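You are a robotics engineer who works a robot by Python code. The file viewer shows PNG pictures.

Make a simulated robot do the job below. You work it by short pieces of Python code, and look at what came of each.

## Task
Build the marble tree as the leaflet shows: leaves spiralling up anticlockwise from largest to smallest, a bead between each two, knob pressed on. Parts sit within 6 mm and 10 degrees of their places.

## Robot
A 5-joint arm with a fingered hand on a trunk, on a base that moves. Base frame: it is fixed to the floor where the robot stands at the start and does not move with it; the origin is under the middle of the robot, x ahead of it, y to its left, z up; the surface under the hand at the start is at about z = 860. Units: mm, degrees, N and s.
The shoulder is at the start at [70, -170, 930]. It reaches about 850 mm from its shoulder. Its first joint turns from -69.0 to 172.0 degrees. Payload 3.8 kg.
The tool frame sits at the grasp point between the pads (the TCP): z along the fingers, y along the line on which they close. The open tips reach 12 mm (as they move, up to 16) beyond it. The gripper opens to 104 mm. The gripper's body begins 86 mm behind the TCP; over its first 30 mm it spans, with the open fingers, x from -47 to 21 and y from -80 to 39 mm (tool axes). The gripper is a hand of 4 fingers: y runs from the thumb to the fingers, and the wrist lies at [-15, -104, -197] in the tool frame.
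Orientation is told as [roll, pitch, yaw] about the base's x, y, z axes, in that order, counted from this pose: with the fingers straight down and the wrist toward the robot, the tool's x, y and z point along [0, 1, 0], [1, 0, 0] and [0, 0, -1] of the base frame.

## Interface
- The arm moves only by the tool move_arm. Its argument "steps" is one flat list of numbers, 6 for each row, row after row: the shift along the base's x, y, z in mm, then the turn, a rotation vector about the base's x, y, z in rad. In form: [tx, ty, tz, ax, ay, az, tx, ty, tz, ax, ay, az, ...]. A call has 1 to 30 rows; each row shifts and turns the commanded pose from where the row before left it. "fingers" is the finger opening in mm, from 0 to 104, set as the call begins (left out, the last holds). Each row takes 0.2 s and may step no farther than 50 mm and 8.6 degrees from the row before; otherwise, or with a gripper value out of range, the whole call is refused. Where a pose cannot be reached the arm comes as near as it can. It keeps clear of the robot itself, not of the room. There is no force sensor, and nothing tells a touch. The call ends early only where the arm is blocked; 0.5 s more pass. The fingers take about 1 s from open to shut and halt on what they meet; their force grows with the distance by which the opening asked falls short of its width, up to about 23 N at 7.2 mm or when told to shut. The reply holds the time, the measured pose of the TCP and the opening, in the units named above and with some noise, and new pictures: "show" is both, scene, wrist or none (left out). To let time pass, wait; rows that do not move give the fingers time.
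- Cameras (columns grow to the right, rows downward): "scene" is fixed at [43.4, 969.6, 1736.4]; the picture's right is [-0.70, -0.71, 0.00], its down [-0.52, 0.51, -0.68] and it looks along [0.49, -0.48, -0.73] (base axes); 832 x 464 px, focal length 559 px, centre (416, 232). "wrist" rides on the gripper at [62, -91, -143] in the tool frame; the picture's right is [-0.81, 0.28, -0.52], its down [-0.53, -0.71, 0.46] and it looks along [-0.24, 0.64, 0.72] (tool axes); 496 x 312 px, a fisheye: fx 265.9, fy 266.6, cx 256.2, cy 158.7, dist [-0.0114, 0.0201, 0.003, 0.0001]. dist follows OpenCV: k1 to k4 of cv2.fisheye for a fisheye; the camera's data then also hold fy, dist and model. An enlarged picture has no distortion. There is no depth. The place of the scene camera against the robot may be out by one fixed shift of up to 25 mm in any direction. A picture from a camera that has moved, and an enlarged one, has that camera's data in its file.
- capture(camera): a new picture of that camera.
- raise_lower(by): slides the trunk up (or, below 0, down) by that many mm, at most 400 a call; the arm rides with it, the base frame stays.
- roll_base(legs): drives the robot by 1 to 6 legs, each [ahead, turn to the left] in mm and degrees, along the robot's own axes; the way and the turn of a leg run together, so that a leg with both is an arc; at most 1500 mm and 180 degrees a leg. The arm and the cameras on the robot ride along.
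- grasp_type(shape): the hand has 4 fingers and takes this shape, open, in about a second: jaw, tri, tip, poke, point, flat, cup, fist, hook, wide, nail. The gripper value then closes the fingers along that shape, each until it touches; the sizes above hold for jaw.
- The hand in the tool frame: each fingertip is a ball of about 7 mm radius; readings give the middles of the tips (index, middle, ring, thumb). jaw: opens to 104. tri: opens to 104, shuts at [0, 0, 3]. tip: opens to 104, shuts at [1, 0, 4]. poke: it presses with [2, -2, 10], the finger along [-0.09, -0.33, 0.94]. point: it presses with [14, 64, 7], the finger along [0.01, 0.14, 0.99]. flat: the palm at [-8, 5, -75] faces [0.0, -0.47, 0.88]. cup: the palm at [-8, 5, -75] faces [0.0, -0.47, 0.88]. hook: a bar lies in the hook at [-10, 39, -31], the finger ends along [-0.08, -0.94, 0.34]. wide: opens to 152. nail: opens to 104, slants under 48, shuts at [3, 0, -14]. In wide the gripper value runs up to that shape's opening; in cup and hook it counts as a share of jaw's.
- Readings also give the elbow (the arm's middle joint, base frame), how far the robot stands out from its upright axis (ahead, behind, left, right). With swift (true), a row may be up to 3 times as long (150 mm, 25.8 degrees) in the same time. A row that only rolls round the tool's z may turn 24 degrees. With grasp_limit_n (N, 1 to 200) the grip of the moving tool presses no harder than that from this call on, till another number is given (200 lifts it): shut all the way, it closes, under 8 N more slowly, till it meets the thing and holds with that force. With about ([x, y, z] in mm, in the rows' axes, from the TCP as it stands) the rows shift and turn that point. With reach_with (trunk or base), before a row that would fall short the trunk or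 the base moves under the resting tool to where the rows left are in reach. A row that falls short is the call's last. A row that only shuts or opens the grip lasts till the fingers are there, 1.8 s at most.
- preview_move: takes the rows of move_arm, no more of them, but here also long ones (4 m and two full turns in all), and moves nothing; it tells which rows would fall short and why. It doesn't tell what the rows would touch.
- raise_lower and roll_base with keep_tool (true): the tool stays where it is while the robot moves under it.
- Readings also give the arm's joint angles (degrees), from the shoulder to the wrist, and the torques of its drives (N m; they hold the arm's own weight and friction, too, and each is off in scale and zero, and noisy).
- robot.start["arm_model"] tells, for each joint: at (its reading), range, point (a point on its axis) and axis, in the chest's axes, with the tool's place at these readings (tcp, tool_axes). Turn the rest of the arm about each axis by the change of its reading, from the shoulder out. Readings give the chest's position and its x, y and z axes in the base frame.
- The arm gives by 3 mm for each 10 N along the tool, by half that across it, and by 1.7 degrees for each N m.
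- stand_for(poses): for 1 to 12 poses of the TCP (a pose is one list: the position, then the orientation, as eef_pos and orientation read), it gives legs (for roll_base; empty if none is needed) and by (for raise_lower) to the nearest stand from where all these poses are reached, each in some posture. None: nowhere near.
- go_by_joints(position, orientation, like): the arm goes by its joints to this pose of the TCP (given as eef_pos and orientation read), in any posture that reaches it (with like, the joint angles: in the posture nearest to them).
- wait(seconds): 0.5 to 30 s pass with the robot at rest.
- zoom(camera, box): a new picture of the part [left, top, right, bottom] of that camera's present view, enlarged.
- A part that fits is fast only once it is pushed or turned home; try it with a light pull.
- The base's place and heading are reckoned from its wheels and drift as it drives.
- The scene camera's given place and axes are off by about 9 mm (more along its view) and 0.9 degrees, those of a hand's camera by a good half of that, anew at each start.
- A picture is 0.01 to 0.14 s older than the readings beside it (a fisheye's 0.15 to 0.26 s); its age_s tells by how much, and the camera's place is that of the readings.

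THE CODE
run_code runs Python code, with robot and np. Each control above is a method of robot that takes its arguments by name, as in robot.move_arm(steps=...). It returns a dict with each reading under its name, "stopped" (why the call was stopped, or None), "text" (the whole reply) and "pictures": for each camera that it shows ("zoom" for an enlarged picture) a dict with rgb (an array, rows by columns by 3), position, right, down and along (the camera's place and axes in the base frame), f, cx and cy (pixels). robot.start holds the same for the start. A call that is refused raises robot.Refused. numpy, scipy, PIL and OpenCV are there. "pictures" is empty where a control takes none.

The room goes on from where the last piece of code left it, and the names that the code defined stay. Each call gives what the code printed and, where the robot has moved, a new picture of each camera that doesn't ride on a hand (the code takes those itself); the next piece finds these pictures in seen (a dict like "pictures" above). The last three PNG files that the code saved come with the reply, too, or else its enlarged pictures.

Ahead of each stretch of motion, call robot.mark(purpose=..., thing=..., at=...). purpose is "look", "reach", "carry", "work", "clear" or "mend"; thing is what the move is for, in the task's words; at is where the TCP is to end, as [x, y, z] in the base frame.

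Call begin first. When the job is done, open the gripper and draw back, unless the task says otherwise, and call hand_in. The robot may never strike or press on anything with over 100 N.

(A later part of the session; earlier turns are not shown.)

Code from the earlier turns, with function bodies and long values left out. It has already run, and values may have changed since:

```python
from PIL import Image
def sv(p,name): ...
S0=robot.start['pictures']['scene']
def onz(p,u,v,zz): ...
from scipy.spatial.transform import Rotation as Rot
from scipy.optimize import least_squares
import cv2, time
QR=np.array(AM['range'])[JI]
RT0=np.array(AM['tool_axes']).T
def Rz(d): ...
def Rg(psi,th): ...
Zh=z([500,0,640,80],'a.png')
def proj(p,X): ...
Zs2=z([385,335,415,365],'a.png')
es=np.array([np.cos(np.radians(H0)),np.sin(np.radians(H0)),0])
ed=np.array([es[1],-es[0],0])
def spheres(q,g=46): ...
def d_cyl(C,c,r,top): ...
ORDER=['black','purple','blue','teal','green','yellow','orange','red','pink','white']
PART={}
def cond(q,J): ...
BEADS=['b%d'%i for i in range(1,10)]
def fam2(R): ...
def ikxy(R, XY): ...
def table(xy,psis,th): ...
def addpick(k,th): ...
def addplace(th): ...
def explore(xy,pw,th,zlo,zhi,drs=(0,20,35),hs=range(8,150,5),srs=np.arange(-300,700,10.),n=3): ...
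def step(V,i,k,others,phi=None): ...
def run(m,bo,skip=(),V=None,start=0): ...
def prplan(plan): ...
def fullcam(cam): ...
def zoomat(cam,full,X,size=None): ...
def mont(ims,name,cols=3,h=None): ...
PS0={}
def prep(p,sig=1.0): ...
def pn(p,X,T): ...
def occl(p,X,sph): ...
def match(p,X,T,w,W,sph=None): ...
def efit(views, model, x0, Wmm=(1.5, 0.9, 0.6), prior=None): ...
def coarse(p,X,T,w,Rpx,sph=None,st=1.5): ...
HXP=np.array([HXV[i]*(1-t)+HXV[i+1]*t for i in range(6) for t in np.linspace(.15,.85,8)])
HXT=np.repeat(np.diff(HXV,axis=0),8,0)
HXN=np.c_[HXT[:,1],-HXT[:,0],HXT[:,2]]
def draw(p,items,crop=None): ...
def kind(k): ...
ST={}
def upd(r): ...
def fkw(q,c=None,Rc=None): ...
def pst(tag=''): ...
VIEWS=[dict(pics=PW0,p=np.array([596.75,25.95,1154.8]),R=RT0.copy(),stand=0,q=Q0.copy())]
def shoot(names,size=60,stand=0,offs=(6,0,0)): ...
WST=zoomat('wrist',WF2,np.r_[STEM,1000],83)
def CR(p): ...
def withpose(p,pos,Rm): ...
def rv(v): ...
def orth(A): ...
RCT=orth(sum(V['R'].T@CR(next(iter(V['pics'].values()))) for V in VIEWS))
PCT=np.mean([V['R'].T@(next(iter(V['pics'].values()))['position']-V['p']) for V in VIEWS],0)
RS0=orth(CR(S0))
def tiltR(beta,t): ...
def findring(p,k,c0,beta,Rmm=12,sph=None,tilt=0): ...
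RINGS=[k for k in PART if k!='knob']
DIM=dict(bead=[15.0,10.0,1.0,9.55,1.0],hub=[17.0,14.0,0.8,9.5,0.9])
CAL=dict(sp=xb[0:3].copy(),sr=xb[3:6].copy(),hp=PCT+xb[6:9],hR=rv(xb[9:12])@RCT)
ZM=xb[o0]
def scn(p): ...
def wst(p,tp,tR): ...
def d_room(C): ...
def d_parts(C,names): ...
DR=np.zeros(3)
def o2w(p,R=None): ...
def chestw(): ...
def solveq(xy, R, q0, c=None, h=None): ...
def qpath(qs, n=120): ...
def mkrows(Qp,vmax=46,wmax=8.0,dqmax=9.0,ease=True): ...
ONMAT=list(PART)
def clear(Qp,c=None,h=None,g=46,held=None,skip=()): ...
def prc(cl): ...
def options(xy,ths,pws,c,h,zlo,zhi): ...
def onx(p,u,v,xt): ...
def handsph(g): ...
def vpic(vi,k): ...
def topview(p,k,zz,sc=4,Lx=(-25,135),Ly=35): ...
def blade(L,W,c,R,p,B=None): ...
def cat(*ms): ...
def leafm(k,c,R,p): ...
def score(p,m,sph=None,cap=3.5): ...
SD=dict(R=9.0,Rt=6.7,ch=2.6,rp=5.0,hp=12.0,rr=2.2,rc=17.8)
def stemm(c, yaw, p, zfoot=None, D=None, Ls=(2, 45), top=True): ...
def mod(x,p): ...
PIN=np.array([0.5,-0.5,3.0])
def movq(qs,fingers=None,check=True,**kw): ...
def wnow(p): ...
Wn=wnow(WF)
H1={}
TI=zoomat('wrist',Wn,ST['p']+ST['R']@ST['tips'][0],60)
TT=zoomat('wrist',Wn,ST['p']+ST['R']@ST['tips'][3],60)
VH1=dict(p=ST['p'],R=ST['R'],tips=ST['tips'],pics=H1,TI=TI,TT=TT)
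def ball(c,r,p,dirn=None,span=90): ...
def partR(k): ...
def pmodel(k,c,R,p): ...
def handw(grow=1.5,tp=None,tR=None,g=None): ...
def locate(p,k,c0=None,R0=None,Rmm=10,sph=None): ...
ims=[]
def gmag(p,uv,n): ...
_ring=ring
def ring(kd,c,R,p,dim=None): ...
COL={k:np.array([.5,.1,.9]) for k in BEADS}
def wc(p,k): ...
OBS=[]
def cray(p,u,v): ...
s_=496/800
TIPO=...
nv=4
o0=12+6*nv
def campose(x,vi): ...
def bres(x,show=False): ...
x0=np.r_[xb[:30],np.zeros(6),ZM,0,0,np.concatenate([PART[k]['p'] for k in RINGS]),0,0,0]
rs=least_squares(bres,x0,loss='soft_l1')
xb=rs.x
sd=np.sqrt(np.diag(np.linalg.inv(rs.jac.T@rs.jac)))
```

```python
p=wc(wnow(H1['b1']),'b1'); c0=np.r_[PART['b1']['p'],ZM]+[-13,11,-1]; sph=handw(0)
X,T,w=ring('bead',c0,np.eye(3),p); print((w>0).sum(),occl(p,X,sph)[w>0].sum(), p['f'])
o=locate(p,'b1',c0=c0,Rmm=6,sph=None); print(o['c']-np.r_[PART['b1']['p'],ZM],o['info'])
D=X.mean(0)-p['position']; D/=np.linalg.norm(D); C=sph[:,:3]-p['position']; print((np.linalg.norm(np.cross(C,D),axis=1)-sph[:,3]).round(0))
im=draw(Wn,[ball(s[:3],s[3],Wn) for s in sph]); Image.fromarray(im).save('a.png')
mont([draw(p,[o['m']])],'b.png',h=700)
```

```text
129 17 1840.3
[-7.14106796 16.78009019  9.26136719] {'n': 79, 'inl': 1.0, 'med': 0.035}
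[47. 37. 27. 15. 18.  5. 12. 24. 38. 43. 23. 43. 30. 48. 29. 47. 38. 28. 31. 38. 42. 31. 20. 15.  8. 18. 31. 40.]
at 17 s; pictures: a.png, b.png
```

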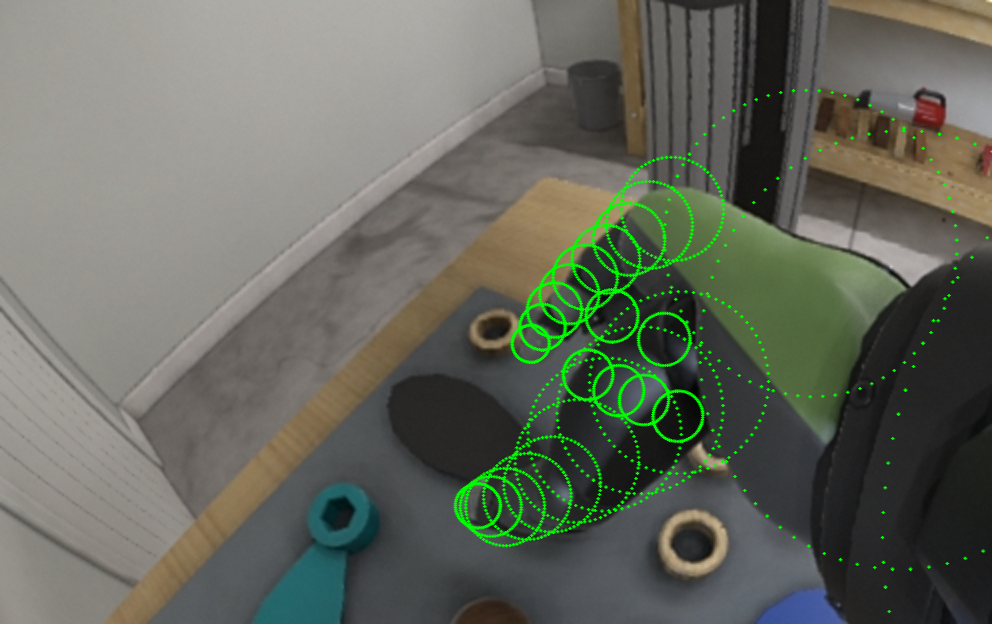

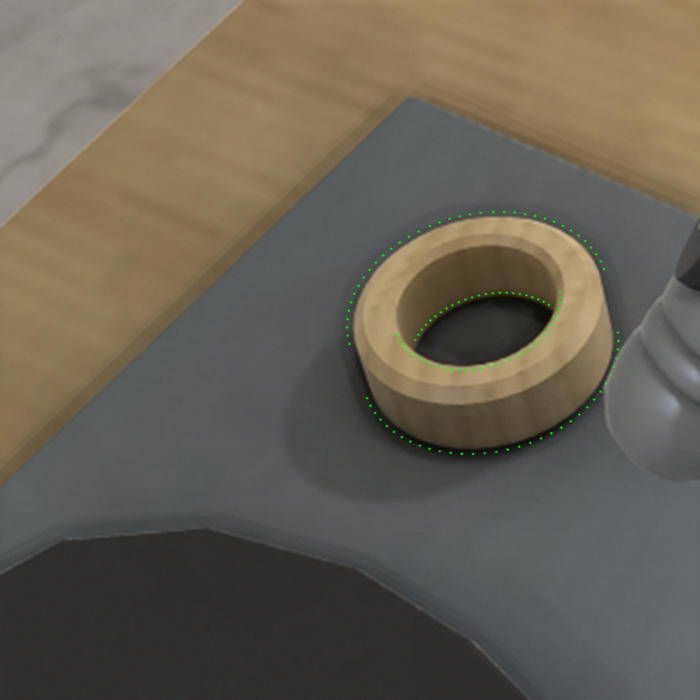

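```python
def locate(p,k,c0=None,R0=None,Rmm=10,sph=None,wz=0.002):
    c0=np.r_[PART[k]['p'],ZM] if c0 is None else c0; R0=partR(k) if R0 is None else R0; lf=k in ORDER
    X,T,w=pmodel(k,c0,R0,p); sc=p['f']/((c0-p['position'])@p['along'])
    d=coarse(p,X,T,w,Rmm*sc,sph,st=max(1.0,0.35*sc,Rmm*sc/45)); c=onz(p,*(proj(p,c0)[0]+d),c0[2]); dr=(c-p['position']); dr/=np.linalg.norm(dr)
    mod=lambda x,p: pmodel(k,c+[x[0],x[1],0]+dr*x[3],Rz(x[2]*lf)@R0,p)
    x,info=efit([(p,sph)],mod,np.zeros(4),Wmm=(1.2,.8,.55),prior=lambda x:np.array([x[2]*0.02,x[3]*wz]))
    cc=c+[x[0],x[1],0]+dr*x[3]; d=CR(p).T@(cc+[0,0,7]-p['position'])
    return dict(k=k,c=cc,dyaw=x[2],d=d/np.linalg.norm(d),dist=np.linalg.norm(d),info=info,m=mod(x,p),pic=p)
def applycal():
    global ZM,DR
    CAL.update(sp=xb[0:3].copy(),sr=xb[3:6].copy(),hp=PCT+xb[6:9],hR=rv(xb[9:12])@RCT); ZM=xb[o0]; DR=xb[-3:].copy()
    for i,k in enumerate(RINGS): PART[k]['p']=xb[o0+3+2*i:o0+5+2*i].copy(); PART[k]['top']=ZM+(14.3 if k in ORDER else 10)
applycal(); OBS=[]
for k in RINGS:
    for vi in range(-1,4):
        if k=='black' and vi>0: continue
        if vi==3:
            if k in('teal','b1','b4'): OBS.append(dict(locate(wc(withpose(H1['teal2' if k=='teal' else k],*campose(xb,3)),k),k,Rmm=2,sph=handw(0)),v=3))
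        elif vi<0 or VIEWS[vi]['pics'].get(k) is not None: OBS.append(dict(locate(wc(vpic(vi,k),k),k,Rmm=2),v=vi))
print([(o['k'],o['v'],o['info']['inl']) for o in OBS if o['info']['inl']<0.8])
rs=least_squares(bres,xb,loss='soft_l1'); xb=rs.x; sd=np.sqrt(np.diag(np.linalg.inv(rs.jac.T@rs.jac))); bres(xb,True)
print('scene',xb[:6].round(2),sd[:6].round(2)); print('hand',xb[6:12].round(2),sd[6:12].round(2)); print(xb[12:o0].round(2)); print('zmat,scale',xb[o0:o0+3].round(3),sd[o0:o0+3].round(3),'drift',xb[-3:].round(2),sd[-3:].round(2),'rms',np.sqrt((rs.fun**2).mean()))
applycal()
for vi in range(-1,4):
    rr=[]
    for o in OBS:
        if o['v']==vi:
            pos,R=campose(xb,vi); d=R.T@(np.r_[PART[o['k']]['p'],ZM+7+.4*(o['k'] in ORDER)]-pos); rr.append((o['k'],round(float(np.linalg.norm(np.cross(d,o['d']))),1),round(float(o['dist']/np.linalg.norm(d)-1)*100,1)))
    print(vi,rr)
# black leaf, refit from the scene picture and this wrist view
vs=[wc(vpic(-1,'black'),'black'),wc(scn(PART['black']['zs']),'black'),withpose(H1['black'],*campose(xb,3)),vpic(0,'black')]
mod=lambda x,p: leafm('black',np.r_[PART['black']['p'],ZM]+x[:3],Rz(-85+x[3])@rv([2.4+x[4],1.5+x[5],0]),p)
x,info=efit([(v,handw(0) if i==2 else None) for i,v in enumerate(vs)],mod,np.zeros(6),Wmm=(1,.7,.5),prior=lambda x:x*[.02,.02,.3,.01,.1,.1]); print(x.round(2),info)
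mont([draw(v,[mod(x,v)],230) for v in vs[1:]],'a.png',3,520)
```

```text
[('purple', 2, 0.75), ('red', 2, 0.73), ('b1', -1, 0.78), ('b1', 2, 0.71), ('b3', 1, 0.73), ('b4', -1, 0.78), ('b4', 1, 0.75), ('b5', -1, 0.79), ('b5', 2, 0.68), ('b6', -1, 0.76), ('b9', 2, 0.76)]
teal [-0.7  0.5 -0.4] [-0.]
b1 [ 0.8 -0.1  0. ] [-0.5]
b4 [ 0.1 -0.5  0.2] [-0.4]
tip [ 0.1  1.9 -0.1]
tip [ 1.5 -0.4  0.2]
tip [-0.7  0.7 -0.4]
tip [-1.2  1.   0.6]
tip [-0.1 -0.6 -0.1]
scene [-16.25  31.13  18.03   0.03  -0.82  -0.18] [4.93 3.44 1.71 0.05 0.06 0.28]
hand [ 5.57 -6.49 -7.92  0.07  0.25  0.34] [0.86 0.8  1.03 0.09 0.08 0.28]
[ 0.06  0.11  0.49  0.04 -0.06  0.02  0.07  0.06 -0.85 -0.02  0.01  0.   -0.15 -0.34  0.14 -0.02  0.03  0.01  0.03  0.11 -0.04  0.01 -0.04 -0.02]
zmat,scale [868.878  -0.     -0.003] [1.324 0.002 0.002] drift [ 0.76  5.16 -1.28] [1.53 1.96 0.16] rms 0.5077606108282314
-1 [('black', 0.0, -0.2), ('purple', 0.0, -0.4), ('blue', 0.1, 0.1), ('teal', 0.0, -0.0), ('green', 0.2, 0.0), ('yellow', 0.2, 0.1), ('orange', 0.3, 0.3), ('red', 0.3, 0.1), ('pink', 0.0, -1.1), ('white', 0.5, -0.2), ('b1', 0.1, 0.2), ('b2', 0.1, 0.2), ('b3', 0.1, 0.1), ('b4', 0.1, 0.3), ('b5', 0.2, 0.4), ('b6', 0.2, 0.3), ('b7', 0.2, 0.1), ('b8', 0.2, 0.2), ('b9', 0.1, 0.2)]
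0 [('black', 0.0, -0.4), ('purple', 0.1, 0.2), ('blue', 0.0, 0.4), ('teal', 0.0, -0.0), ('green', 0.1, 0.4), ('yellow', 0.1, 0.2), ('red', 0.2, 0.1), ('pink', 0.1, -0.1), ('white', 0.3, 0.2), ('b1', 0.1, -0.0), ('b2', 0.1, 0.0), ('b3', 0.0, 0.1), ('b4', 0.0, -0.1), ('b5', 0.1, 0.2), ('b6', 0.0, 0.2), ('b7', 0.1, 0.2), ('b8', 0.0, 0.1)]
1 [('purple', 0.1, -0.1), ('blue', 0.0, 0.2), ('teal', 0.1, -0.2), ('green', 0.1, 0.3), ('yellow', 0.0, 0.3), ('orange', 0.1, 0.2), ('red', 0.0, 0.3), ('pink', 0.1, -0.2), ('white', 0.1, 0.3), ('b1', 0.1, 0.1), ('b2', 0.0, -0.1), ('b3', 0.1, 0.1), ('b4', 0.1, 0.3), ('b5', 0.0, 0.3), ('b6', 0.0, 0.5), ('b7', 0.1, 0.6), ('b8', 0.0, 0.6), ('b9', 0.1, 0.3)]
2 [('purple', 0.2, -0.2), ('blue', 0.0, 0.1), ('teal', 0.1, -0.4), ('green', 0.1, 0.3), ('yellow', 0.1, -0.0), ('orange', 0.1, 0.7), ('red', 0.3, 0.3), ('pink', 0.1, -0.4), ('white', 0.1, 0.2), ('b1', 0.3, 0.5), ('b2', 0.1, 0.0), ('b3', 0.1, 0.4), ('b4', 0.0, 0.6), ('b5', 0.2, 0.7), ('b6', 0.1, 1.0), ('b7', 0.1, 1.0), ('b8', 0.1, 0.9), ('b9', 0.0, 0.4)]
3 [('teal', 0.2, 0.0), ('b1', 0.2, -0.0), ('b4', 0.1, 0.1)]
[-0.06 -0.08  0.34 -0.35  0.3  -0.02] {'n': 469, 'inl': 0.91, 'med': 0.111}
at 17 s; pictures: a.png
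```

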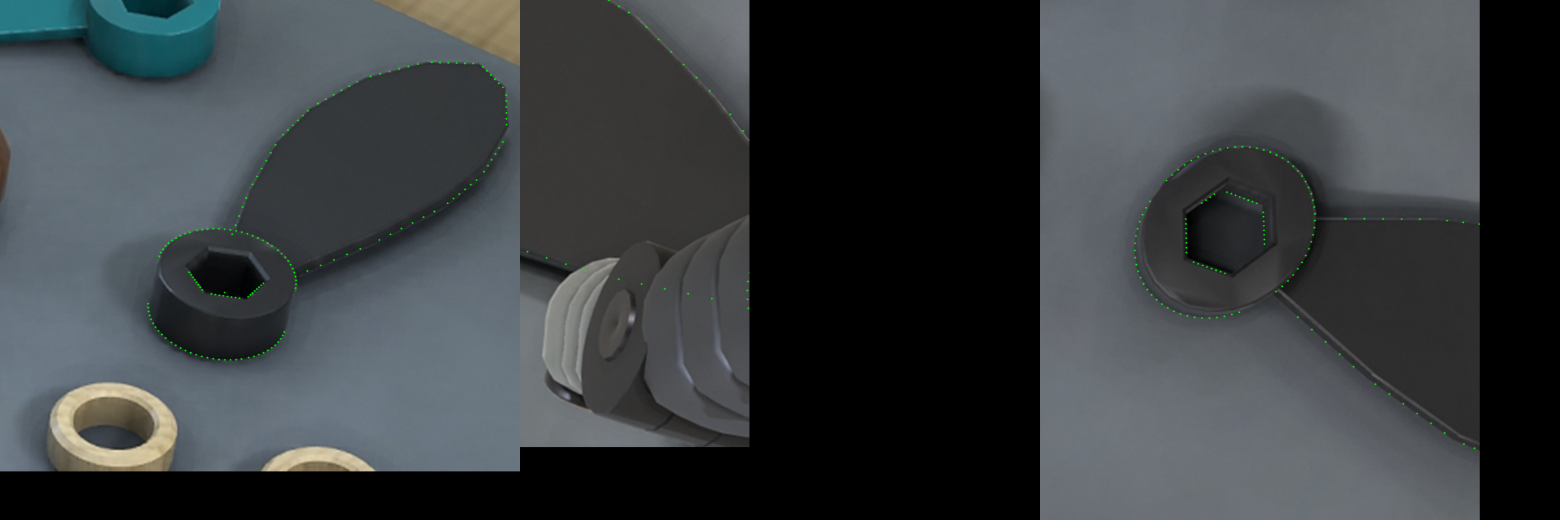

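```python
PART['black'].update(beta=-85.35,tilt=np.array([2.6,1.5]))
S0c=scn(S0); ZT=ZM-5
LA=onz(S0c,189,453,ZT); LB=onz(S0c,364,290,ZT); LE=(LB-LA)/np.linalg.norm(LB-LA); LW=np.linalg.norm(LB-LA)
LU=np.array([-LE[1]*152,LE[0]*152,260]); LH=np.linalg.norm(LU); LU/=LH; LN=np.cross(LE,LU); LN*=np.sign(LN[2]); print(LA,LB)
for v in [(646,176),(560,292),(446,463),(457,97)]:
    X=onz(S0c,*v,ZT); print('table',X.round(0),round(X@es),round(X@ed))
PART['knob'].update(p=onz(scn(PS0['black']),251,205,ZM)[:2],top=ZM+40)
a=scn(PS0['stemtop']); b=scn(PS0['stemfoot']); a['foot']=0; b['foot']=1; ZFOOT=ZM+30.2
c0=onz(scn(Zs2),408,258,ZFOOT); 
def mod(x,p):
    c=np.r_[c0[:2],ZFOOT+237.5]+x[:3]
    return stemm(c,28.5+x[3],p,ZFOOT,Ls=(185,228),top=False) if p['foot'] else stemm(c,28.5+x[3],p,None,Ls=(2,60))
x,info=efit([(a,None),(b,None)],mod,np.zeros(4),Wmm=(2,1.5,1,.7,.5),prior=lambda x:x*0.01); STEM=c0[:2]+x[:2]; ZHEX=ZFOOT+237.5+x[2]; YAW=28.5+x[3]; ZTOP=ZHEX+SD['hp']; print(STEM,ZHEX,YAW,info)
c,h=chestw(); print(c,h,o2w(ST['p']))
for pw in (204,207,210,213):
  for th in (38,42):
    R1=Rg(pw,th); t=np.r_[PART['black']['p'],ZM+8.5]-R1@PIN; q1,dz=solveq(t,R1,ST['q'])
    if q1 is None: print(pw,th,None); continue
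    Hs=handsph(48); C=Hs[:,:3]@R1.T+t
    print(pw,th,q1.round(1),'hover',round(c[2]+dz-t[2],1),'clear',(d_parts(C,[k for k in PART if k!='black'])-Hs[:,3])[[0,5,10,11,12,13]].round(1),'mat',(C[:,2]-Hs[:,3]-ZM)[[10,11,12,13]].round(1))
```

```text
[ 548.1831986  1009.06724624  863.8776609 ] [595.94494271 593.83365108 863.8776609 ]
table [ 371. -115.  864.] -166 351
table [314. 323. 864.] 276 356
table [245. 730. 864.] 689 344
table [929. -52. 864.] -180 913
[426.88519956 655.48532615] 1136.7714834939736 28.286388904052803 {'n': 262, 'inl': 0.9, 'med': 0.09}
[   1.57087476    5.64184352 1456.4       ] 68.48605976846865 [591.85045524  69.89499035 939.9       ]
204 38 [  45.9   31.1    0.4  -98.3 -155.1] hover 60.9 clear [19.3 42.2 21.5  6.2 16.9  3.7] mat [16.1 11.3 18.4 13.6]
204 42 [  40.4   30.3   11.4 -106.  -152.3] hover 67.6 clear [19.3 42.2 20.   4.1 14.6  0.2] mat [14.3  8.2 16.3 10.2]
207 38 [  42.    30.     5.8  -99.3 -156.2] hover 48.7 clear [19.7 43.9 22.7  8.  18.3  3.8] mat [16.1 11.3 18.4 13.6]
207 42 [  36.2   29.6   18.1 -107.9 -153.4] hover 60.1 clear [19.7 43.9 21.2  6.1 16.   0.3] mat [14.3  8.2 16.3 10.2]
210 38 [  37.9   29.2   12.  -100.8 -157.3] hover 38.8 clear [20.2 45.5 24.   9.9 19.9  4.2] mat [16.1 11.3 18.4 13.6]
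210 42 [  31.9   29.2   25.7 -110.6 -154.7] hover 57.0 clear [20.2 45.5 22.5  8.3 17.6  0.7] mat [14.3  8.2 16.3 10.2]
213 38 [  33.7   28.6   19.1 -103.  -158.4] hover 32.4 clear [20.9 47.2 25.2 10.4 21.6  4.9] mat [16.1 11.3 18.4 13.6]
213 42 [  27.7   29.1   34.1 -113.9 -156.1] hover 59.3 clear [20.9 47.2 23.9  8.5 19.4  1.5] mat [14.3  8.2 16.3 10.2]
at 17 s; pictures: none, as the robot has not moved
```

```python
def stands(xy,R,zlo,zhi,hs=range(38,135,5),srs=np.arange(-300,400,10.),dr=0,place=True):
    res=[]
    for h in hs:
        XY=(xy[None]-srs[:,None]*es[None,:2]-dr*ed[:2])@Rz(h)[:2,:2]
        j,q,dzc=ikxy(Rz(h).T@R,XY)
        if not len(j): continue
        C,r,p,_,J=spheres(q); dq,dz=cond(q,J); C=(C-p[:,None])@Rz(h).T+np.r_[xy,zlo]; dt,dw=d_room(C); ds=d_cyl(C,STEM,9,ZTOP)-r
        for m in range(len(j)):
            mar=np.minimum(q[m]-QR[:,0],QR[:,1]-q[m])
            if zhi-dzc[m]<1482 and zlo-dzc[m]>620 and (dt[m]-r)[16:].min()>35 and (dw[m]-r).min()>15 and ds[m,19:].min()>25 and np.all(mar-dq[m]>2):
                res.append(dict(c=round(dq[m].max()/9+dz[m]/25,2),h=h,s=srs[j[m]],q=q[m],z=round(zhi-dzc[m]),mar=round(mar.min()),wall=round((dw[m]-r).min())))
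    return res
def prs(res,n=1):
    for h in sorted({r['h'] for r in res}):
        rr=[r for r in res if r['h']==h]; b=min(rr,key=lambda r:r['c']); print('h',h,'s',[int(r['s']) for r in rr],'best',b['s'],b['c'],b['q'].round(),b['z'],b['mar'],b['wall'])
prs(stands(STEM,Rg(25.6,38),ZFOOT+10,ZTOP+20))
```

```text
h 43 s [180, 190] best 180.0 6.97 [ 29. -18.  89. -70.  32.] 1473 5 119
h 58 s [390] best 390.0 0.8 [-37. 117. 132. -36. 165.] 1407 7 119
h 63 s [360, 370, 380, 390] best 360.0 0.8 [-38. 113. 131. -39. 164.] 1424 8 119
h 68 s [330, 340, 350, 360] best 330.0 0.81 [-40. 109. 129. -42. 164.] 1440 8 119
h 73 s [200, 210, 300, 310, 320] best 300.0 0.84 [-41. 105. 127. -43. 163.] 1456 9 119
h 78 s [160, 170, 180, 270] best 270.0 0.9 [-42. 101. 124. -44. 162.] 1472 10 119
h 83 s [-100, 120, 130, 140, 150] best 150.0 1.32 [ -53.  131.  112.  -41. -163.] 1453 9 119
h 88 s [100, 110, 120] best 120.0 1.4 [ -55.  127.  108.  -40. -163.] 1472 9 119
h 93 s [-160] best -160.0 6.5 [ 74.  24.  40. -64.  61.] 1281 38 119
h 98 s [-180] best -180.0 4.17 [ 77.  29.  33. -62.  60.] 1271 31 119
h 103 s [-200, -190] best -190.0 2.49 [ 81.  34.  31. -63.  59.] 1242 29 119
h 108 s [-210, -200] best -200.0 2.07 [ 84.  40.  27. -61.  58.] 1235 25 119
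h 113 s [-210] best -210.0 2.33 [ 86.  46.  21. -57.  56.] 1244 19 119
h 133 s [-220, -210] best -210.0 1.88 [ 93.  71.  23. -63.  49.] 1194 21 119
at 17 s; pictures: none, as the robot has not moved
```

```python
R1=Rg(212,38); t=np.r_[PART['black']['p'],ZM+8.5]-R1@PIN; q1,dz=solveq(t,R1,ST['q']); print(q1,t)
prc(clear(qpath([ST['q'],q1]),g=50,skip=['black']))
r=movq([q1],fingers=50); pst(); print(ST['tips'],o2w(ST['p']))
WF=fullcam('wrist'); Wn=wnow(WF)
print({k:proj(Wn,np.r_[PART[k]['p'],ZM+7])[0].round(0).tolist() for k in ['teal','b1','b4','b2','black']})
pics={k:zoomat('wrist',Wn,np.r_[PART[k]['p'],ZM+7]+(Rz(PART[k]['beta'])[:,0]*25 if k in ORDER else 0),110 if k in ORDER else 70) for k in ['teal','b1','b4','black']}
ims=[]
for k,p in pics.items():
    if p is None: continue
    o=locate(wc(wnow(p),k),k,Rmm=4,sph=handw(0)); print(k,(o['c']-np.r_[PART[k]['p'],ZM]).round(2),round(o['dyaw'],2),o['info']); ims.append(draw(o['pic'],[o['m']]))
mont(ims,'a.png',2,600)
SC=scn(fullcam('scene')); sv(zoomat('scene',SC,ST['p']+[0,0,-10],110),'b.png')
```

```text
[  35.11921081   28.76468636   16.65328462 -102.18935704 -158.0456682 ] [583.71483362  84.27756402 879.43386242]
{'table': (35, 1.0), 'wall': (188, 0.0), 'parts': (19, 0.82), 'stem': (380, 1.0), 'tree': (337, 1.0)}
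rows 2 q err [-0.  -0.2  0.5 -0.6  0.3]
 t 18.3 tcp [579.9  93.8 914.4] psi -146.9 th 38.2 lev 0.0 q [  35.1   28.6   17.2 -102.8 -157.7] chest [   0.8    0.4 1456.4] h 69.76 g 49.1 | fk err [ 0.1 -0.8 -0.3] [-0.1 -0.  -0. ] stopped None
[[ -0.1  32.5   3.9]
 [ -9.6  -4.2 -46.7]
 [-25.3  -6.5 -54.6]
 [  0.2 -32.2   3. ]] [582.60740149  86.00511007 914.4       ]
{'teal': [142.0, 231.0], 'b1': [234.0, 144.0], 'b4': [321.0, 266.0], 'b2': [343.0, 214.0], 'black': [259.0, 232.0]}
teal [1.01 3.78 2.39] -0.51 {'n': 137, 'inl': 0.96, 'med': 0.068}
b1 [0.98 4.44 1.8 ] -0.0 {'n': 127, 'inl': 0.93, 'med': 0.045}
b4 [1.54 3.91 1.74] 0.0 {'n': 134, 'inl': 1.0, 'med': 0.023}
black [0.58 2.25 0.86] 0.12 {'n': 62, 'inl': 0.82, 'med': 0.11}
at 18 s; pictures: scene, a.png, b.png
```

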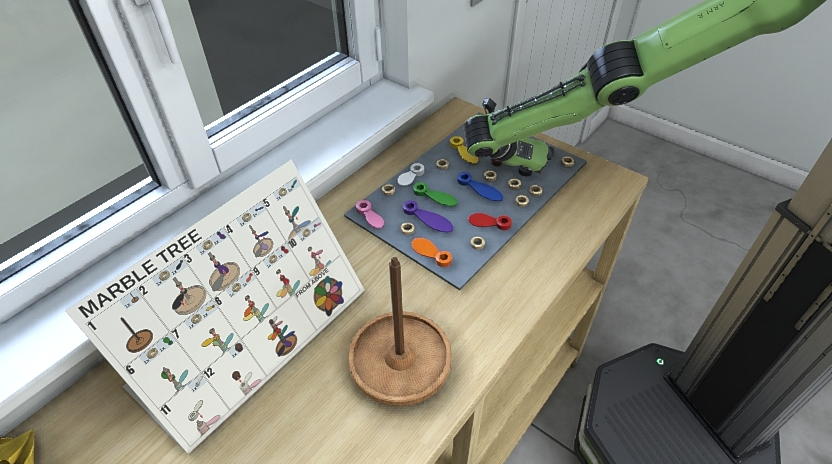

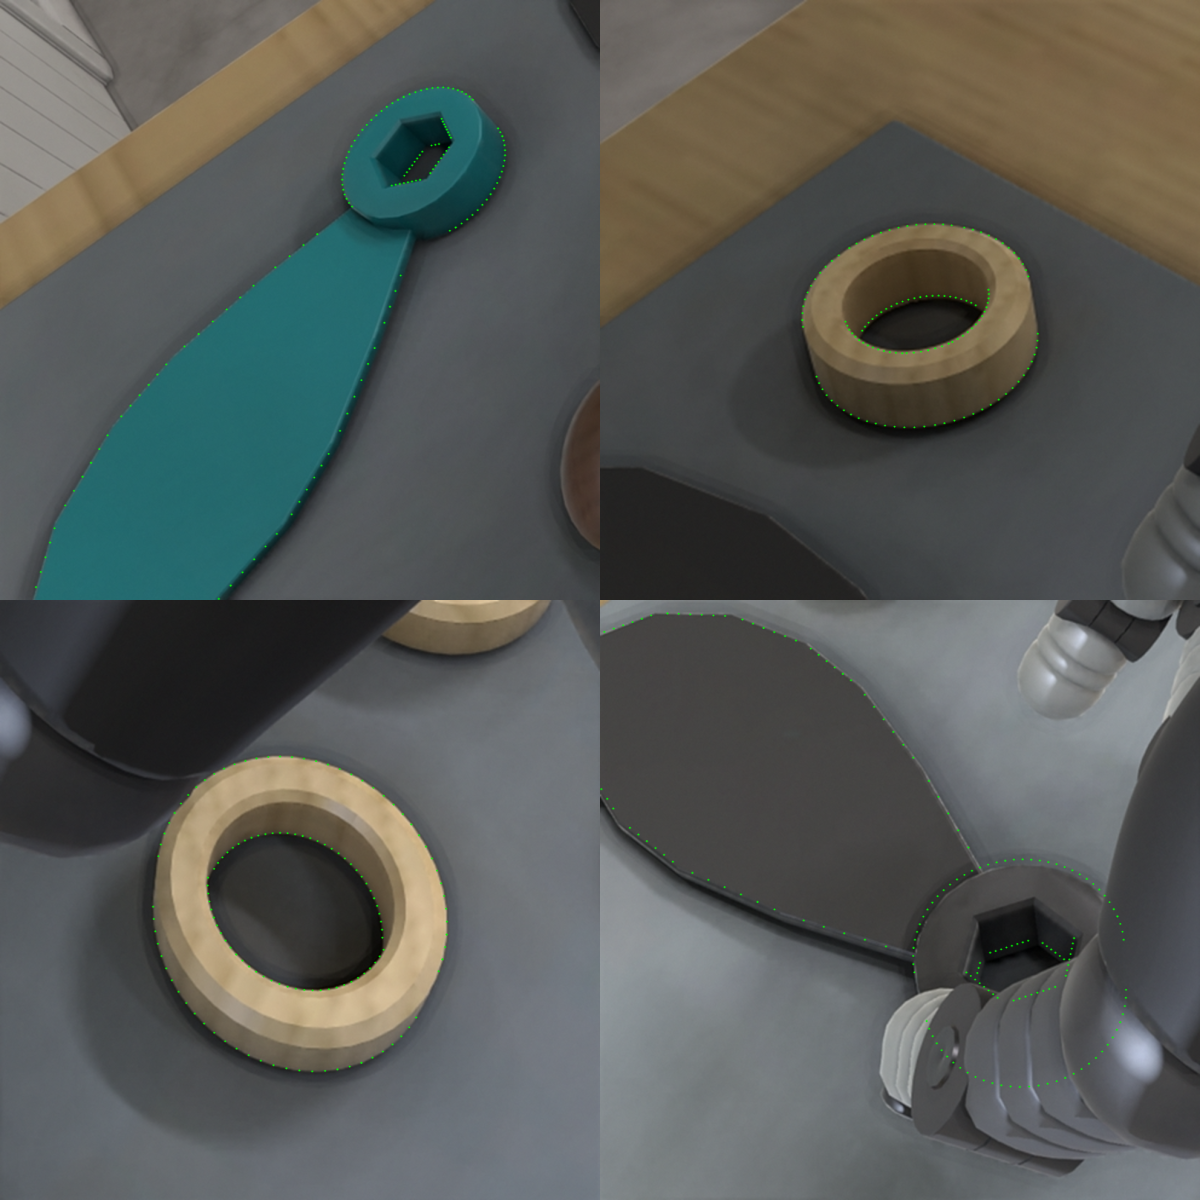

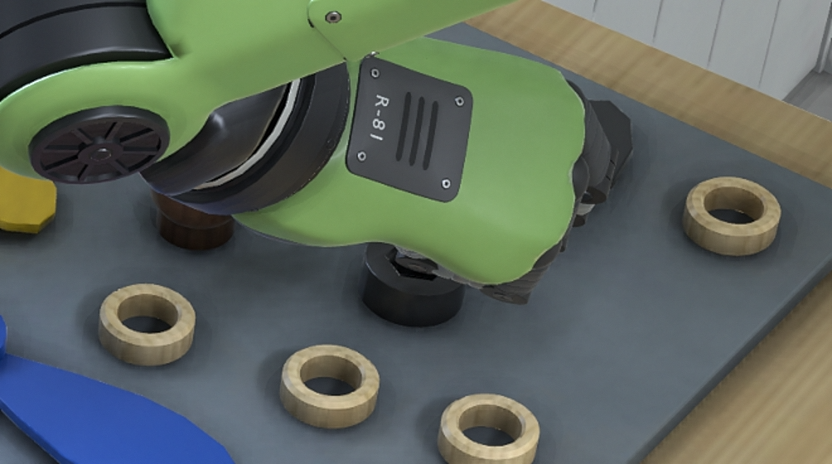

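```python
def camfit(items,tp,tR,x0=None,sph=True,Wmm=(1.2,.8,.55),wr=0.3,wp=0.03):
    # items: (picture, model(p)->edges) in the world; solves the tool pose. The model is moved, not the camera.
    vs=[]
    for i,(p,m,k) in enumerate(items):
        v=wc(wst(p,tp,tR),k); v['i']=i; vs.append(v)
    def pose(x): return tp+x[:3],rv(x[3:6])@tR
    def mod(x,p):
        A=rv(x[3:6]); t=tp+x[:3]; q={'position':A@(p['position']-tp)+t}
        X,T,w=items[p['i']][1](q); return (X-t)@A+tp,T@A,w
    S=handw(0,tp,tR) if sph else None
    x,info=efit([(v,S) for v in vs],mod,np.zeros(6) if x0 is None else x0,Wmm=Wmm,prior=lambda x:np.r_[x[:3]*wp,x[3:]*wr])
    return pose(x),x,info,[(v,mod(x,v)) for v in vs]
def mapm(k): return lambda p: pmodel(k,np.r_[PART[k]['p'],ZM+(0.2 if k in ORDER else 0)],partR(k),p)
tp,tR=o2w(ST['p'],ST['R'])
(tp2,tR2),x,info,dd=camfit([(pics[k],mapm(k),k) for k in ('teal','b1','b4')],tp,tR,x0=np.array([-1.2,-4,-2,0,0,0])); print(x.round(2),info,tp2)
def picpose(p):
    R=orth(CR(p))@RCT.T; return p['position']-R@PCT,R
pp,pR=picpose(WF); print('picture pose - reading',(pp-ST['p']).round(2),np.degrees(Rot.from_matrix(pR@ST['R'].T).as_rotvec()).round(2))
pp,pR=picpose(H1['b1']); print('before',(pp-VH1['p']).round(2),np.degrees(Rot.from_matrix(pR@VH1['R'].T).as_rotvec()).round(2))
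print('hub in tool',tR2.T@(np.r_[PART['black']['p'],ZM+8.5]-tp2),'pinch - hub',tp2+tR2@PIN-np.r_[PART['black']['p'],ZM+8.5])
WF_b=fullcam('wrist'); print(np.abs(WF_b['rgb'].astype(float)-WF['rgb']).mean(),WF_b['position']-WF['position'])
pics2={k:zoomat('wrist',Wn,np.r_[PART[k]['p'],ZM+7]+(Rz(PART[k]['beta'])[:,0]*25 if k in ORDER else 0),110 if k in ORDER else 70) for k in ['teal','b1','b4']}
(tp3,tR3),x,info,dd=camfit([(pics2[k],mapm(k),k) for k in ('teal','b1','b4')],tp,tR,x0=x); print(x.round(2),info,tp3)
```

```text
[-1.24 -3.84 -1.91 -0.14  0.16  0.28] {'n': 399, 'inl': 0.96, 'med': 0.052} [581.37150593  82.16443181 912.49382044]
picture pose - reading [ 1.13 -2.79 -0.4 ] [0.07 0.04 0.11]
before [ 2.78 -1.65 -0.02] [-0.07 -0.04 -0.08]
hub in tool [-20.38932482  -3.73152674  28.62455459] pinch - hub [-2.34231445 -2.12118144 33.06718323]
3.3677173800661704 [0. 0. 0.]
[-1.23 -3.84 -1.9  -0.14  0.16  0.28] {'n': 399, 'inl': 0.96, 'med': 0.051} [581.37317282  82.16548705 912.49700375]
at 18 s; pictures: 158_zoom.png, 159_zoom.png, 160_zoom.png
```

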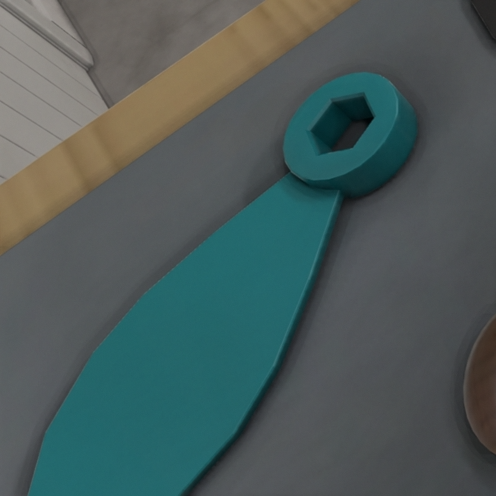

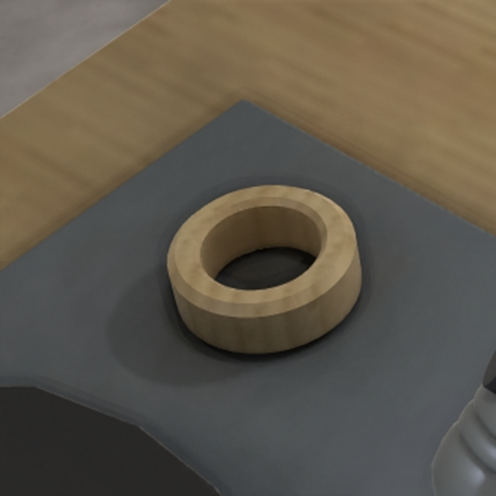

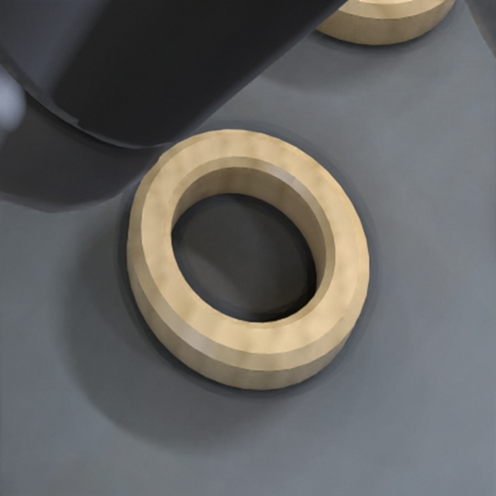

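```python
VP=dict(p=tp2,R=tR2)
def trunk(by):
    r=upd(robot.raise_lower(by=float(by))); VP['p']=VP['p']+[0,0,by]
    if r['stopped']: print('STOPPED',r['text'])
    return r
def wv(p): return wst(p,VP['p'],VP['R'])
def visible(Wn,k,sph):
    X,T,w=mapm(k)(Wn); uv=proj(Wn,X[:72]); ok=(uv[:,0]>4)&(uv[:,0]<492)&(uv[:,1]>4)&(uv[:,1]<308)&~occl(Wn,X[:72],sph); return ok.mean()
def wzoom(Wn,k,c=None,R=None):
    c=np.r_[PART[k]['p'],ZM] if c is None else c; R=partR(k) if R is None else R
    return zoomat('wrist',Wn,c+[0,0,7]+(R[:,0]*20 if k in ORDER else 0),110 if k in ORDER else 76)
def see(names=None,n=5,search=0,show='a.png'):
    # the hand's true pose from the parts on the mat
    WF=fullcam('wrist'); Wn=wv(WF); sph=handw(0,VP['p'],VP['R'])
    if names is None:
        cs=[(np.linalg.norm(np.r_[PART[k]['p'],ZM]-Wn['position'])/v,k) for k in ONMAT if k!='knob' and k!='black' for v in [visible(Wn,k,sph)] if v>0.55]
        names=[k for _,k in sorted(cs)[:n]]
    pics={k:wzoom(Wn,k) for k in names}; pics={k:p for k,p in pics.items() if p is not None}
    x0=np.zeros(6)
    if search:
        ds=[]
        for k,p in pics.items():
            o=locate(wc(wv(p),k),k,Rmm=search,sph=sph,wz=0.02); ds.append((o['info']['inl']*o['info']['n'],o['c']-np.r_[PART[k]['p'],ZM],k))
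        print('  offsets',[(k,d.round(1).tolist(),round(s)) for s,d,k in ds])
        good=np.array([d for s,d,k in ds if s>0.6*max(z_[0] for z_ in ds)]); x0[:3]=-np.median(good,0)
    (tp,tR),x,info,dd=camfit([(p,mapm(k),k) for k,p in pics.items()],VP['p'],VP['R'],x0=x0,Wmm=(2.5,1.5,1,.7,.55))
    VP.update(p=tp,R=tR); print('  see',list(pics),'shift',x.round(2),info)
    if show: mont([draw(v,[m]) for v,m in dd][:6],show,3,400)
    return info
r=trunk(-33); pst(); see(['teal','b1','b4'],search=3)
print('pinch - hub',VP['p']+VP['R']@PIN-np.r_[PART['black']['p'],ZM+8.5], ST['tau'])
Wn=wv(fullcam('wrist')); G0=wzoom(Wn,'black'); mont([draw(wv(G0),[mapm('black')(wv(G0))])],'b.png',h=800)
```

```text
t 19.4 tcp [579.4  91.8 881.1] psi -146.8 th 38.0 lev 0.0 q [  35.1   28.6   16.9 -102.4 -157.7] chest [   0.2   -0.9 1423.6] h 69.76 g 49.1 | fk err [-0.  -0.7  0.2] [0.  0.1 0. ] stopped None
  offsets [('teal', [0.5, 0.3, -1.0], 114), ('b1', [0.8, 0.5, -0.8], 107), ('b4', [0.4, -0.0, -1.6], 100)]
  see ['teal', 'b1', 'b4'] shift [-0.51 -0.    1.37  0.01 -0.07 -0.  ] {'n': 337, 'inl': 0.95, 'med': 0.061}
pinch - hub [-2.85075486 -2.12357718  1.44296332] [12.43  4.81  2.16 -0.27  0.14]
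at 19 s; pictures: scene, a.png, b.png
```

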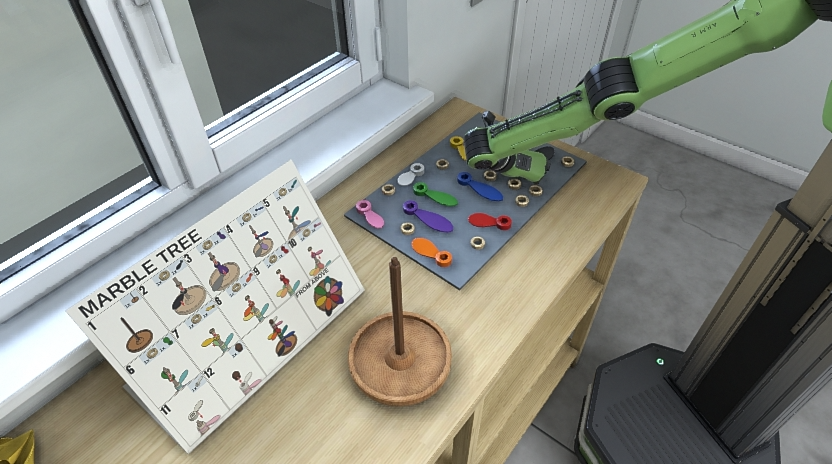

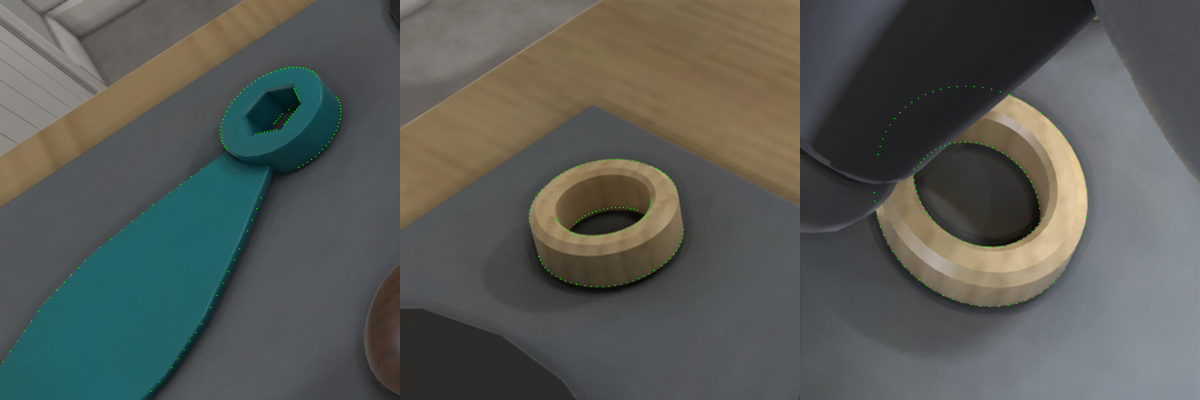

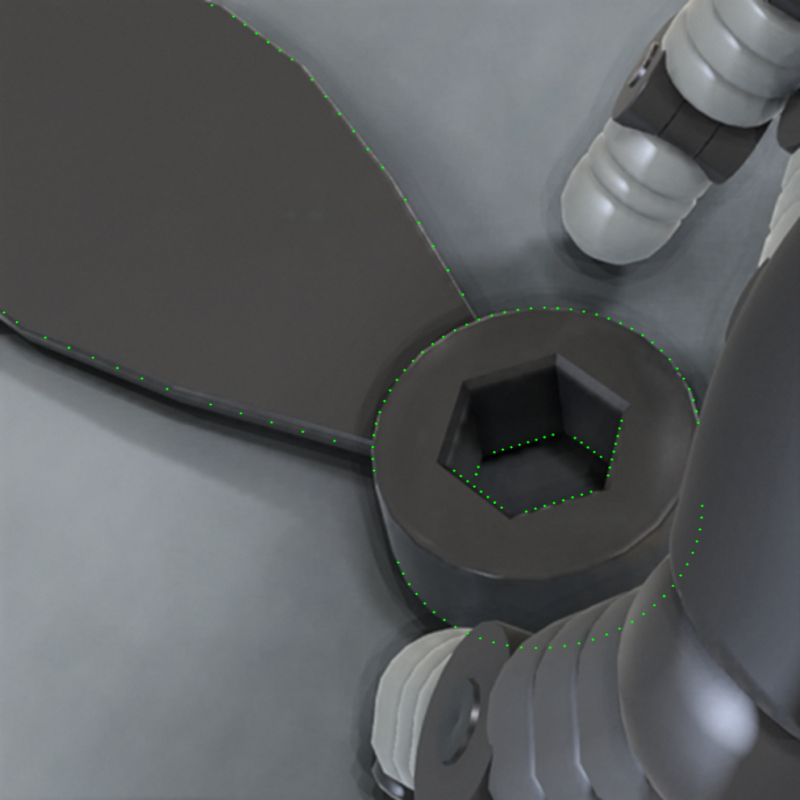

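```python
def grip(f,limit=None):
    a=dict(steps=[0,0,0,0,0,0],fingers=f)
    if limit: a['grasp_limit_n']=limit
    return upd(robot.move_arm(**a))
def hexfar(c,R,p):
    Ro,Hh,co,Ri,ci=DIM['hub']; cam=R.T@(p['position']-c); V=cam-[0,0,Hh]-HXP*Ri; V/=np.linalg.norm(V,axis=1)[:,None]; vi=-(V*HXN).sum(1)
    return (HXP*Ri+HXN*ci+[0,0,Hh])@R.T+c,-HXT@R.T,np.where(vi>0.02,.3,0)
HELD={}
def inhand(k,c0=None,R0=None,search=3,show='b.png',scene=None,wt=0.03,col=True):
    # pose of the held part in the tool frame, from the wrist camera
    c0=HELD['c'] if c0 is None else c0; R0=HELD['R'] if R0 is None else R0; tp,tR=VP['p'],VP['R']; c=tp+tR@c0; R=tR@R0; lf=k in ORDER
    Wn=wv(fullcam('wrist')); sph=handw(-1,tp,tR,g=ST['g']); ps=[zoomat('wrist',Wn,c+R@[0,0,7],76)]
    if lf: ps.append(zoomat('wrist',Wn,c+R@[PART[k]['L']*.5,0,7],190))
    vs=[wc(wv(p),k if col else None) for p in ps if p is not None]
    if search:
        X,T,w=ring(kind(k),c,R,vs[0]); sc=vs[0]['f']/((c-vs[0]['position'])@vs[0]['along'])
        d=coarse(vs[0],X,T,w,search*sc,sph,st=2); c=onz(vs[0],*(proj(vs[0],c)[0]+d),c[2])
    for i,v in enumerate(vs): v['i']=i
    def pose(x): 
        A=rv([x[3],x[4],x[5]*lf]); return c+R@[0,0,7]+x[:3]-A@R@[0,0,7],A@R
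    def mod(x,p):
        cc,RR=pose(x); return ring(kind(k),cc,RR,p) if p['i']==0 else blade(PART[k]['L'],PART[k]['W'],cc,RR,p)
    x,info=efit([(v,sph) for v in vs],mod,np.zeros(6),Wmm=(2,1.2,.8,.55) if search else (1.2,.8,.55),prior=lambda x:np.r_[x[:3]*.02,x[3:5]*wt,x[5]*.01])
    cc,RR=pose(x); HELD.update(k=k,c=tR.T@(cc-tp),R=tR.T@RR)
    print('  in hand',k,'middle',(HELD['c']+HELD['R']@[0,0,7 if lf else 5]).round(2),'axis',HELD['R'][:,2].round(3),'change',x.round(2),'world c',cc.round(1),'tilt',np.degrees(np.arcsin(RR[:2,2])).round(1),'yaw %.1f'%np.degrees(np.arctan2(RR[1,0],RR[0,0])),info)
    if show: mont([draw(v,[mod(x,v)]) for v in vs],show,2,700)
    return info
r=grip(0,20); pst(); print(ST['tips'])
see(['teal','b1','b4'],show=None)
inhand('black',VP['R'].T@(np.r_[PART['black']['p'],ZM]-VP['p']),VP['R'].T@partR('black'),search=5)
```

```text
t 21.3 tcp [579.5  92.1 880.7] psi -146.8 th 38.0 lev 0.0 q [  35.1   28.6   16.8 -102.3 -157.7] chest [   0.6   -0.7 1423.6] h 69.76 g 29.7 | fk err [-0.1 -0.2  0.3] [0.  0.1 0. ] stopped None
[[  1.1  20.7   3.5]
 [ -9.1  -4.1 -52.6]
 [-25.4  -6.7 -61.1]
 [  0.4 -22.7   3.2]]
  see ['teal', 'b1', 'b4'] shift [-0.21  0.2  -0.17  0.11  0.   -0.02] {'n': 348, 'inl': 0.93, 'med': 0.054}
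  in hand black middle [-1.25 -0.46  4.53] axis [ 0.63   0.038 -0.776] change [ 0.21 -0.04  0.5   0.07  1.07  2.8 ] world c [582.2  81.3 869.4] tilt [-1.3 -1.9] yaw -82.5 {'n': 107, 'inl': 0.96, 'med': 0.067}
at 21 s; pictures: scene, b.png
```

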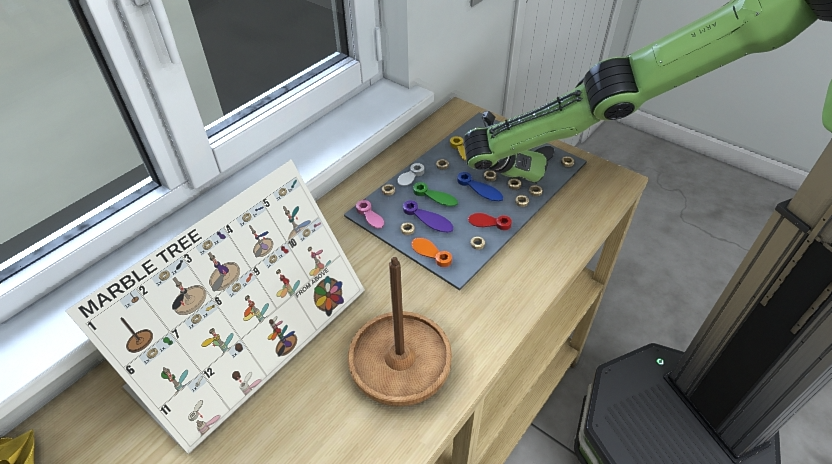

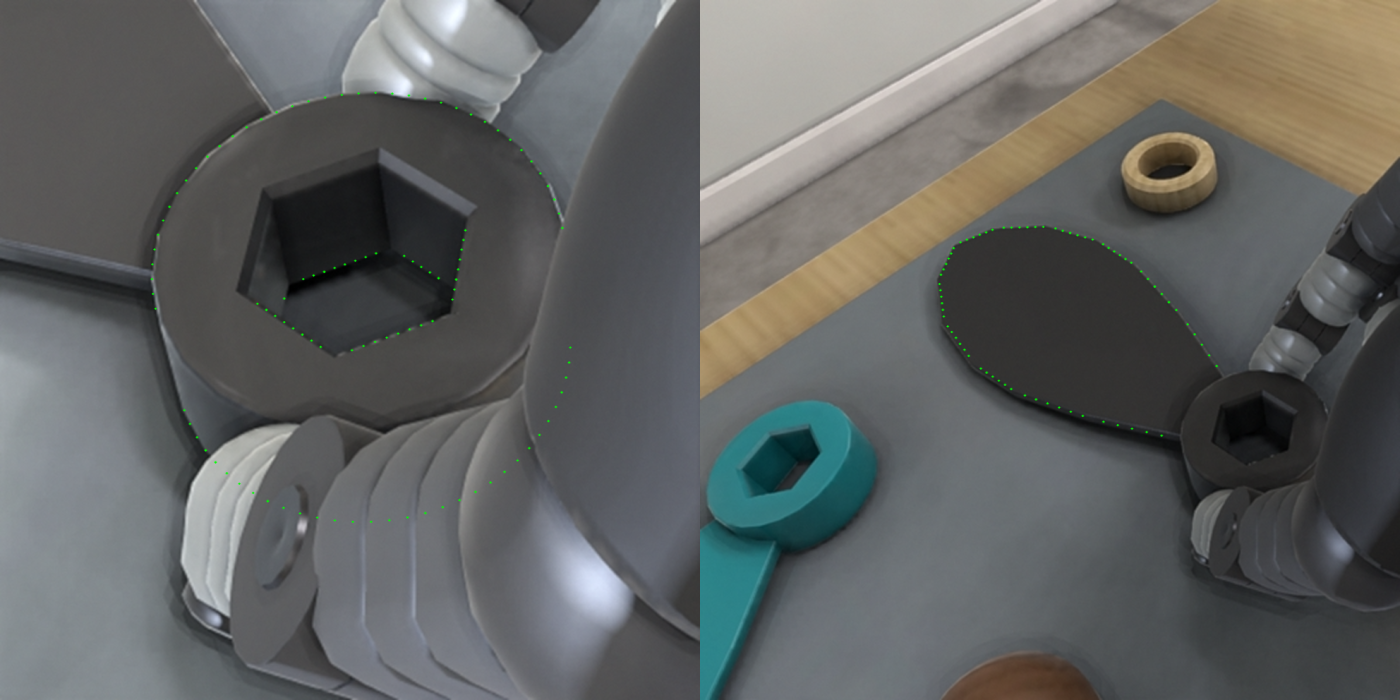

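```python
robot.mark(purpose="carry",thing="black leaf",at=[427,655,910])
ONMAT.remove('black')
r=trunk(45); pst(); print(ST['tips'])
see(['teal','b1','b4'],show=None,search=2)
inhand('black',search=3)
```

```text
t 22.6 tcp [579.6  94.3 926.1] psi -146.8 th 38.0 lev 0.0 q [  35.1   28.6   16.9 -102.4 -157.7] chest [   0.8   -0.  1470. ] h 69.76 g 30.0 | fk err [-0.1  1.  -0.9] [0.  0.1 0. ] stopped None
[[ -0.5  20.6   3.9]
 [ -9.4  -3.8 -57.3]
 [-25.5  -4.9 -65.6]
 [  0.4 -22.7   3.2]]
  offsets [('teal', [0.7, 0.1, 0.5], 130), ('b1', [0.7, 0.0, 0.1], 114), ('b4', [0.7, -0.1, 0.1], 134)]
  see ['teal', 'b1', 'b4'] shift [-0.65  0.07 -0.16 -0.05  0.05  0.02] {'n': 389, 'inl': 0.98, 'med': 0.048}
  in hand black middle [-0.74 -1.18  3.46] axis [ 0.657  0.034 -0.753] change [ 0.48  0.79  1.15  1.63  1.32 -0.98] world c [581.8  82.2 915.4] tilt [ 0.  -3.4] yaw -83.6 {'n': 145, 'inl': 0.87, 'med': 0.095}
at 23 s; pictures: scene, b.png
```

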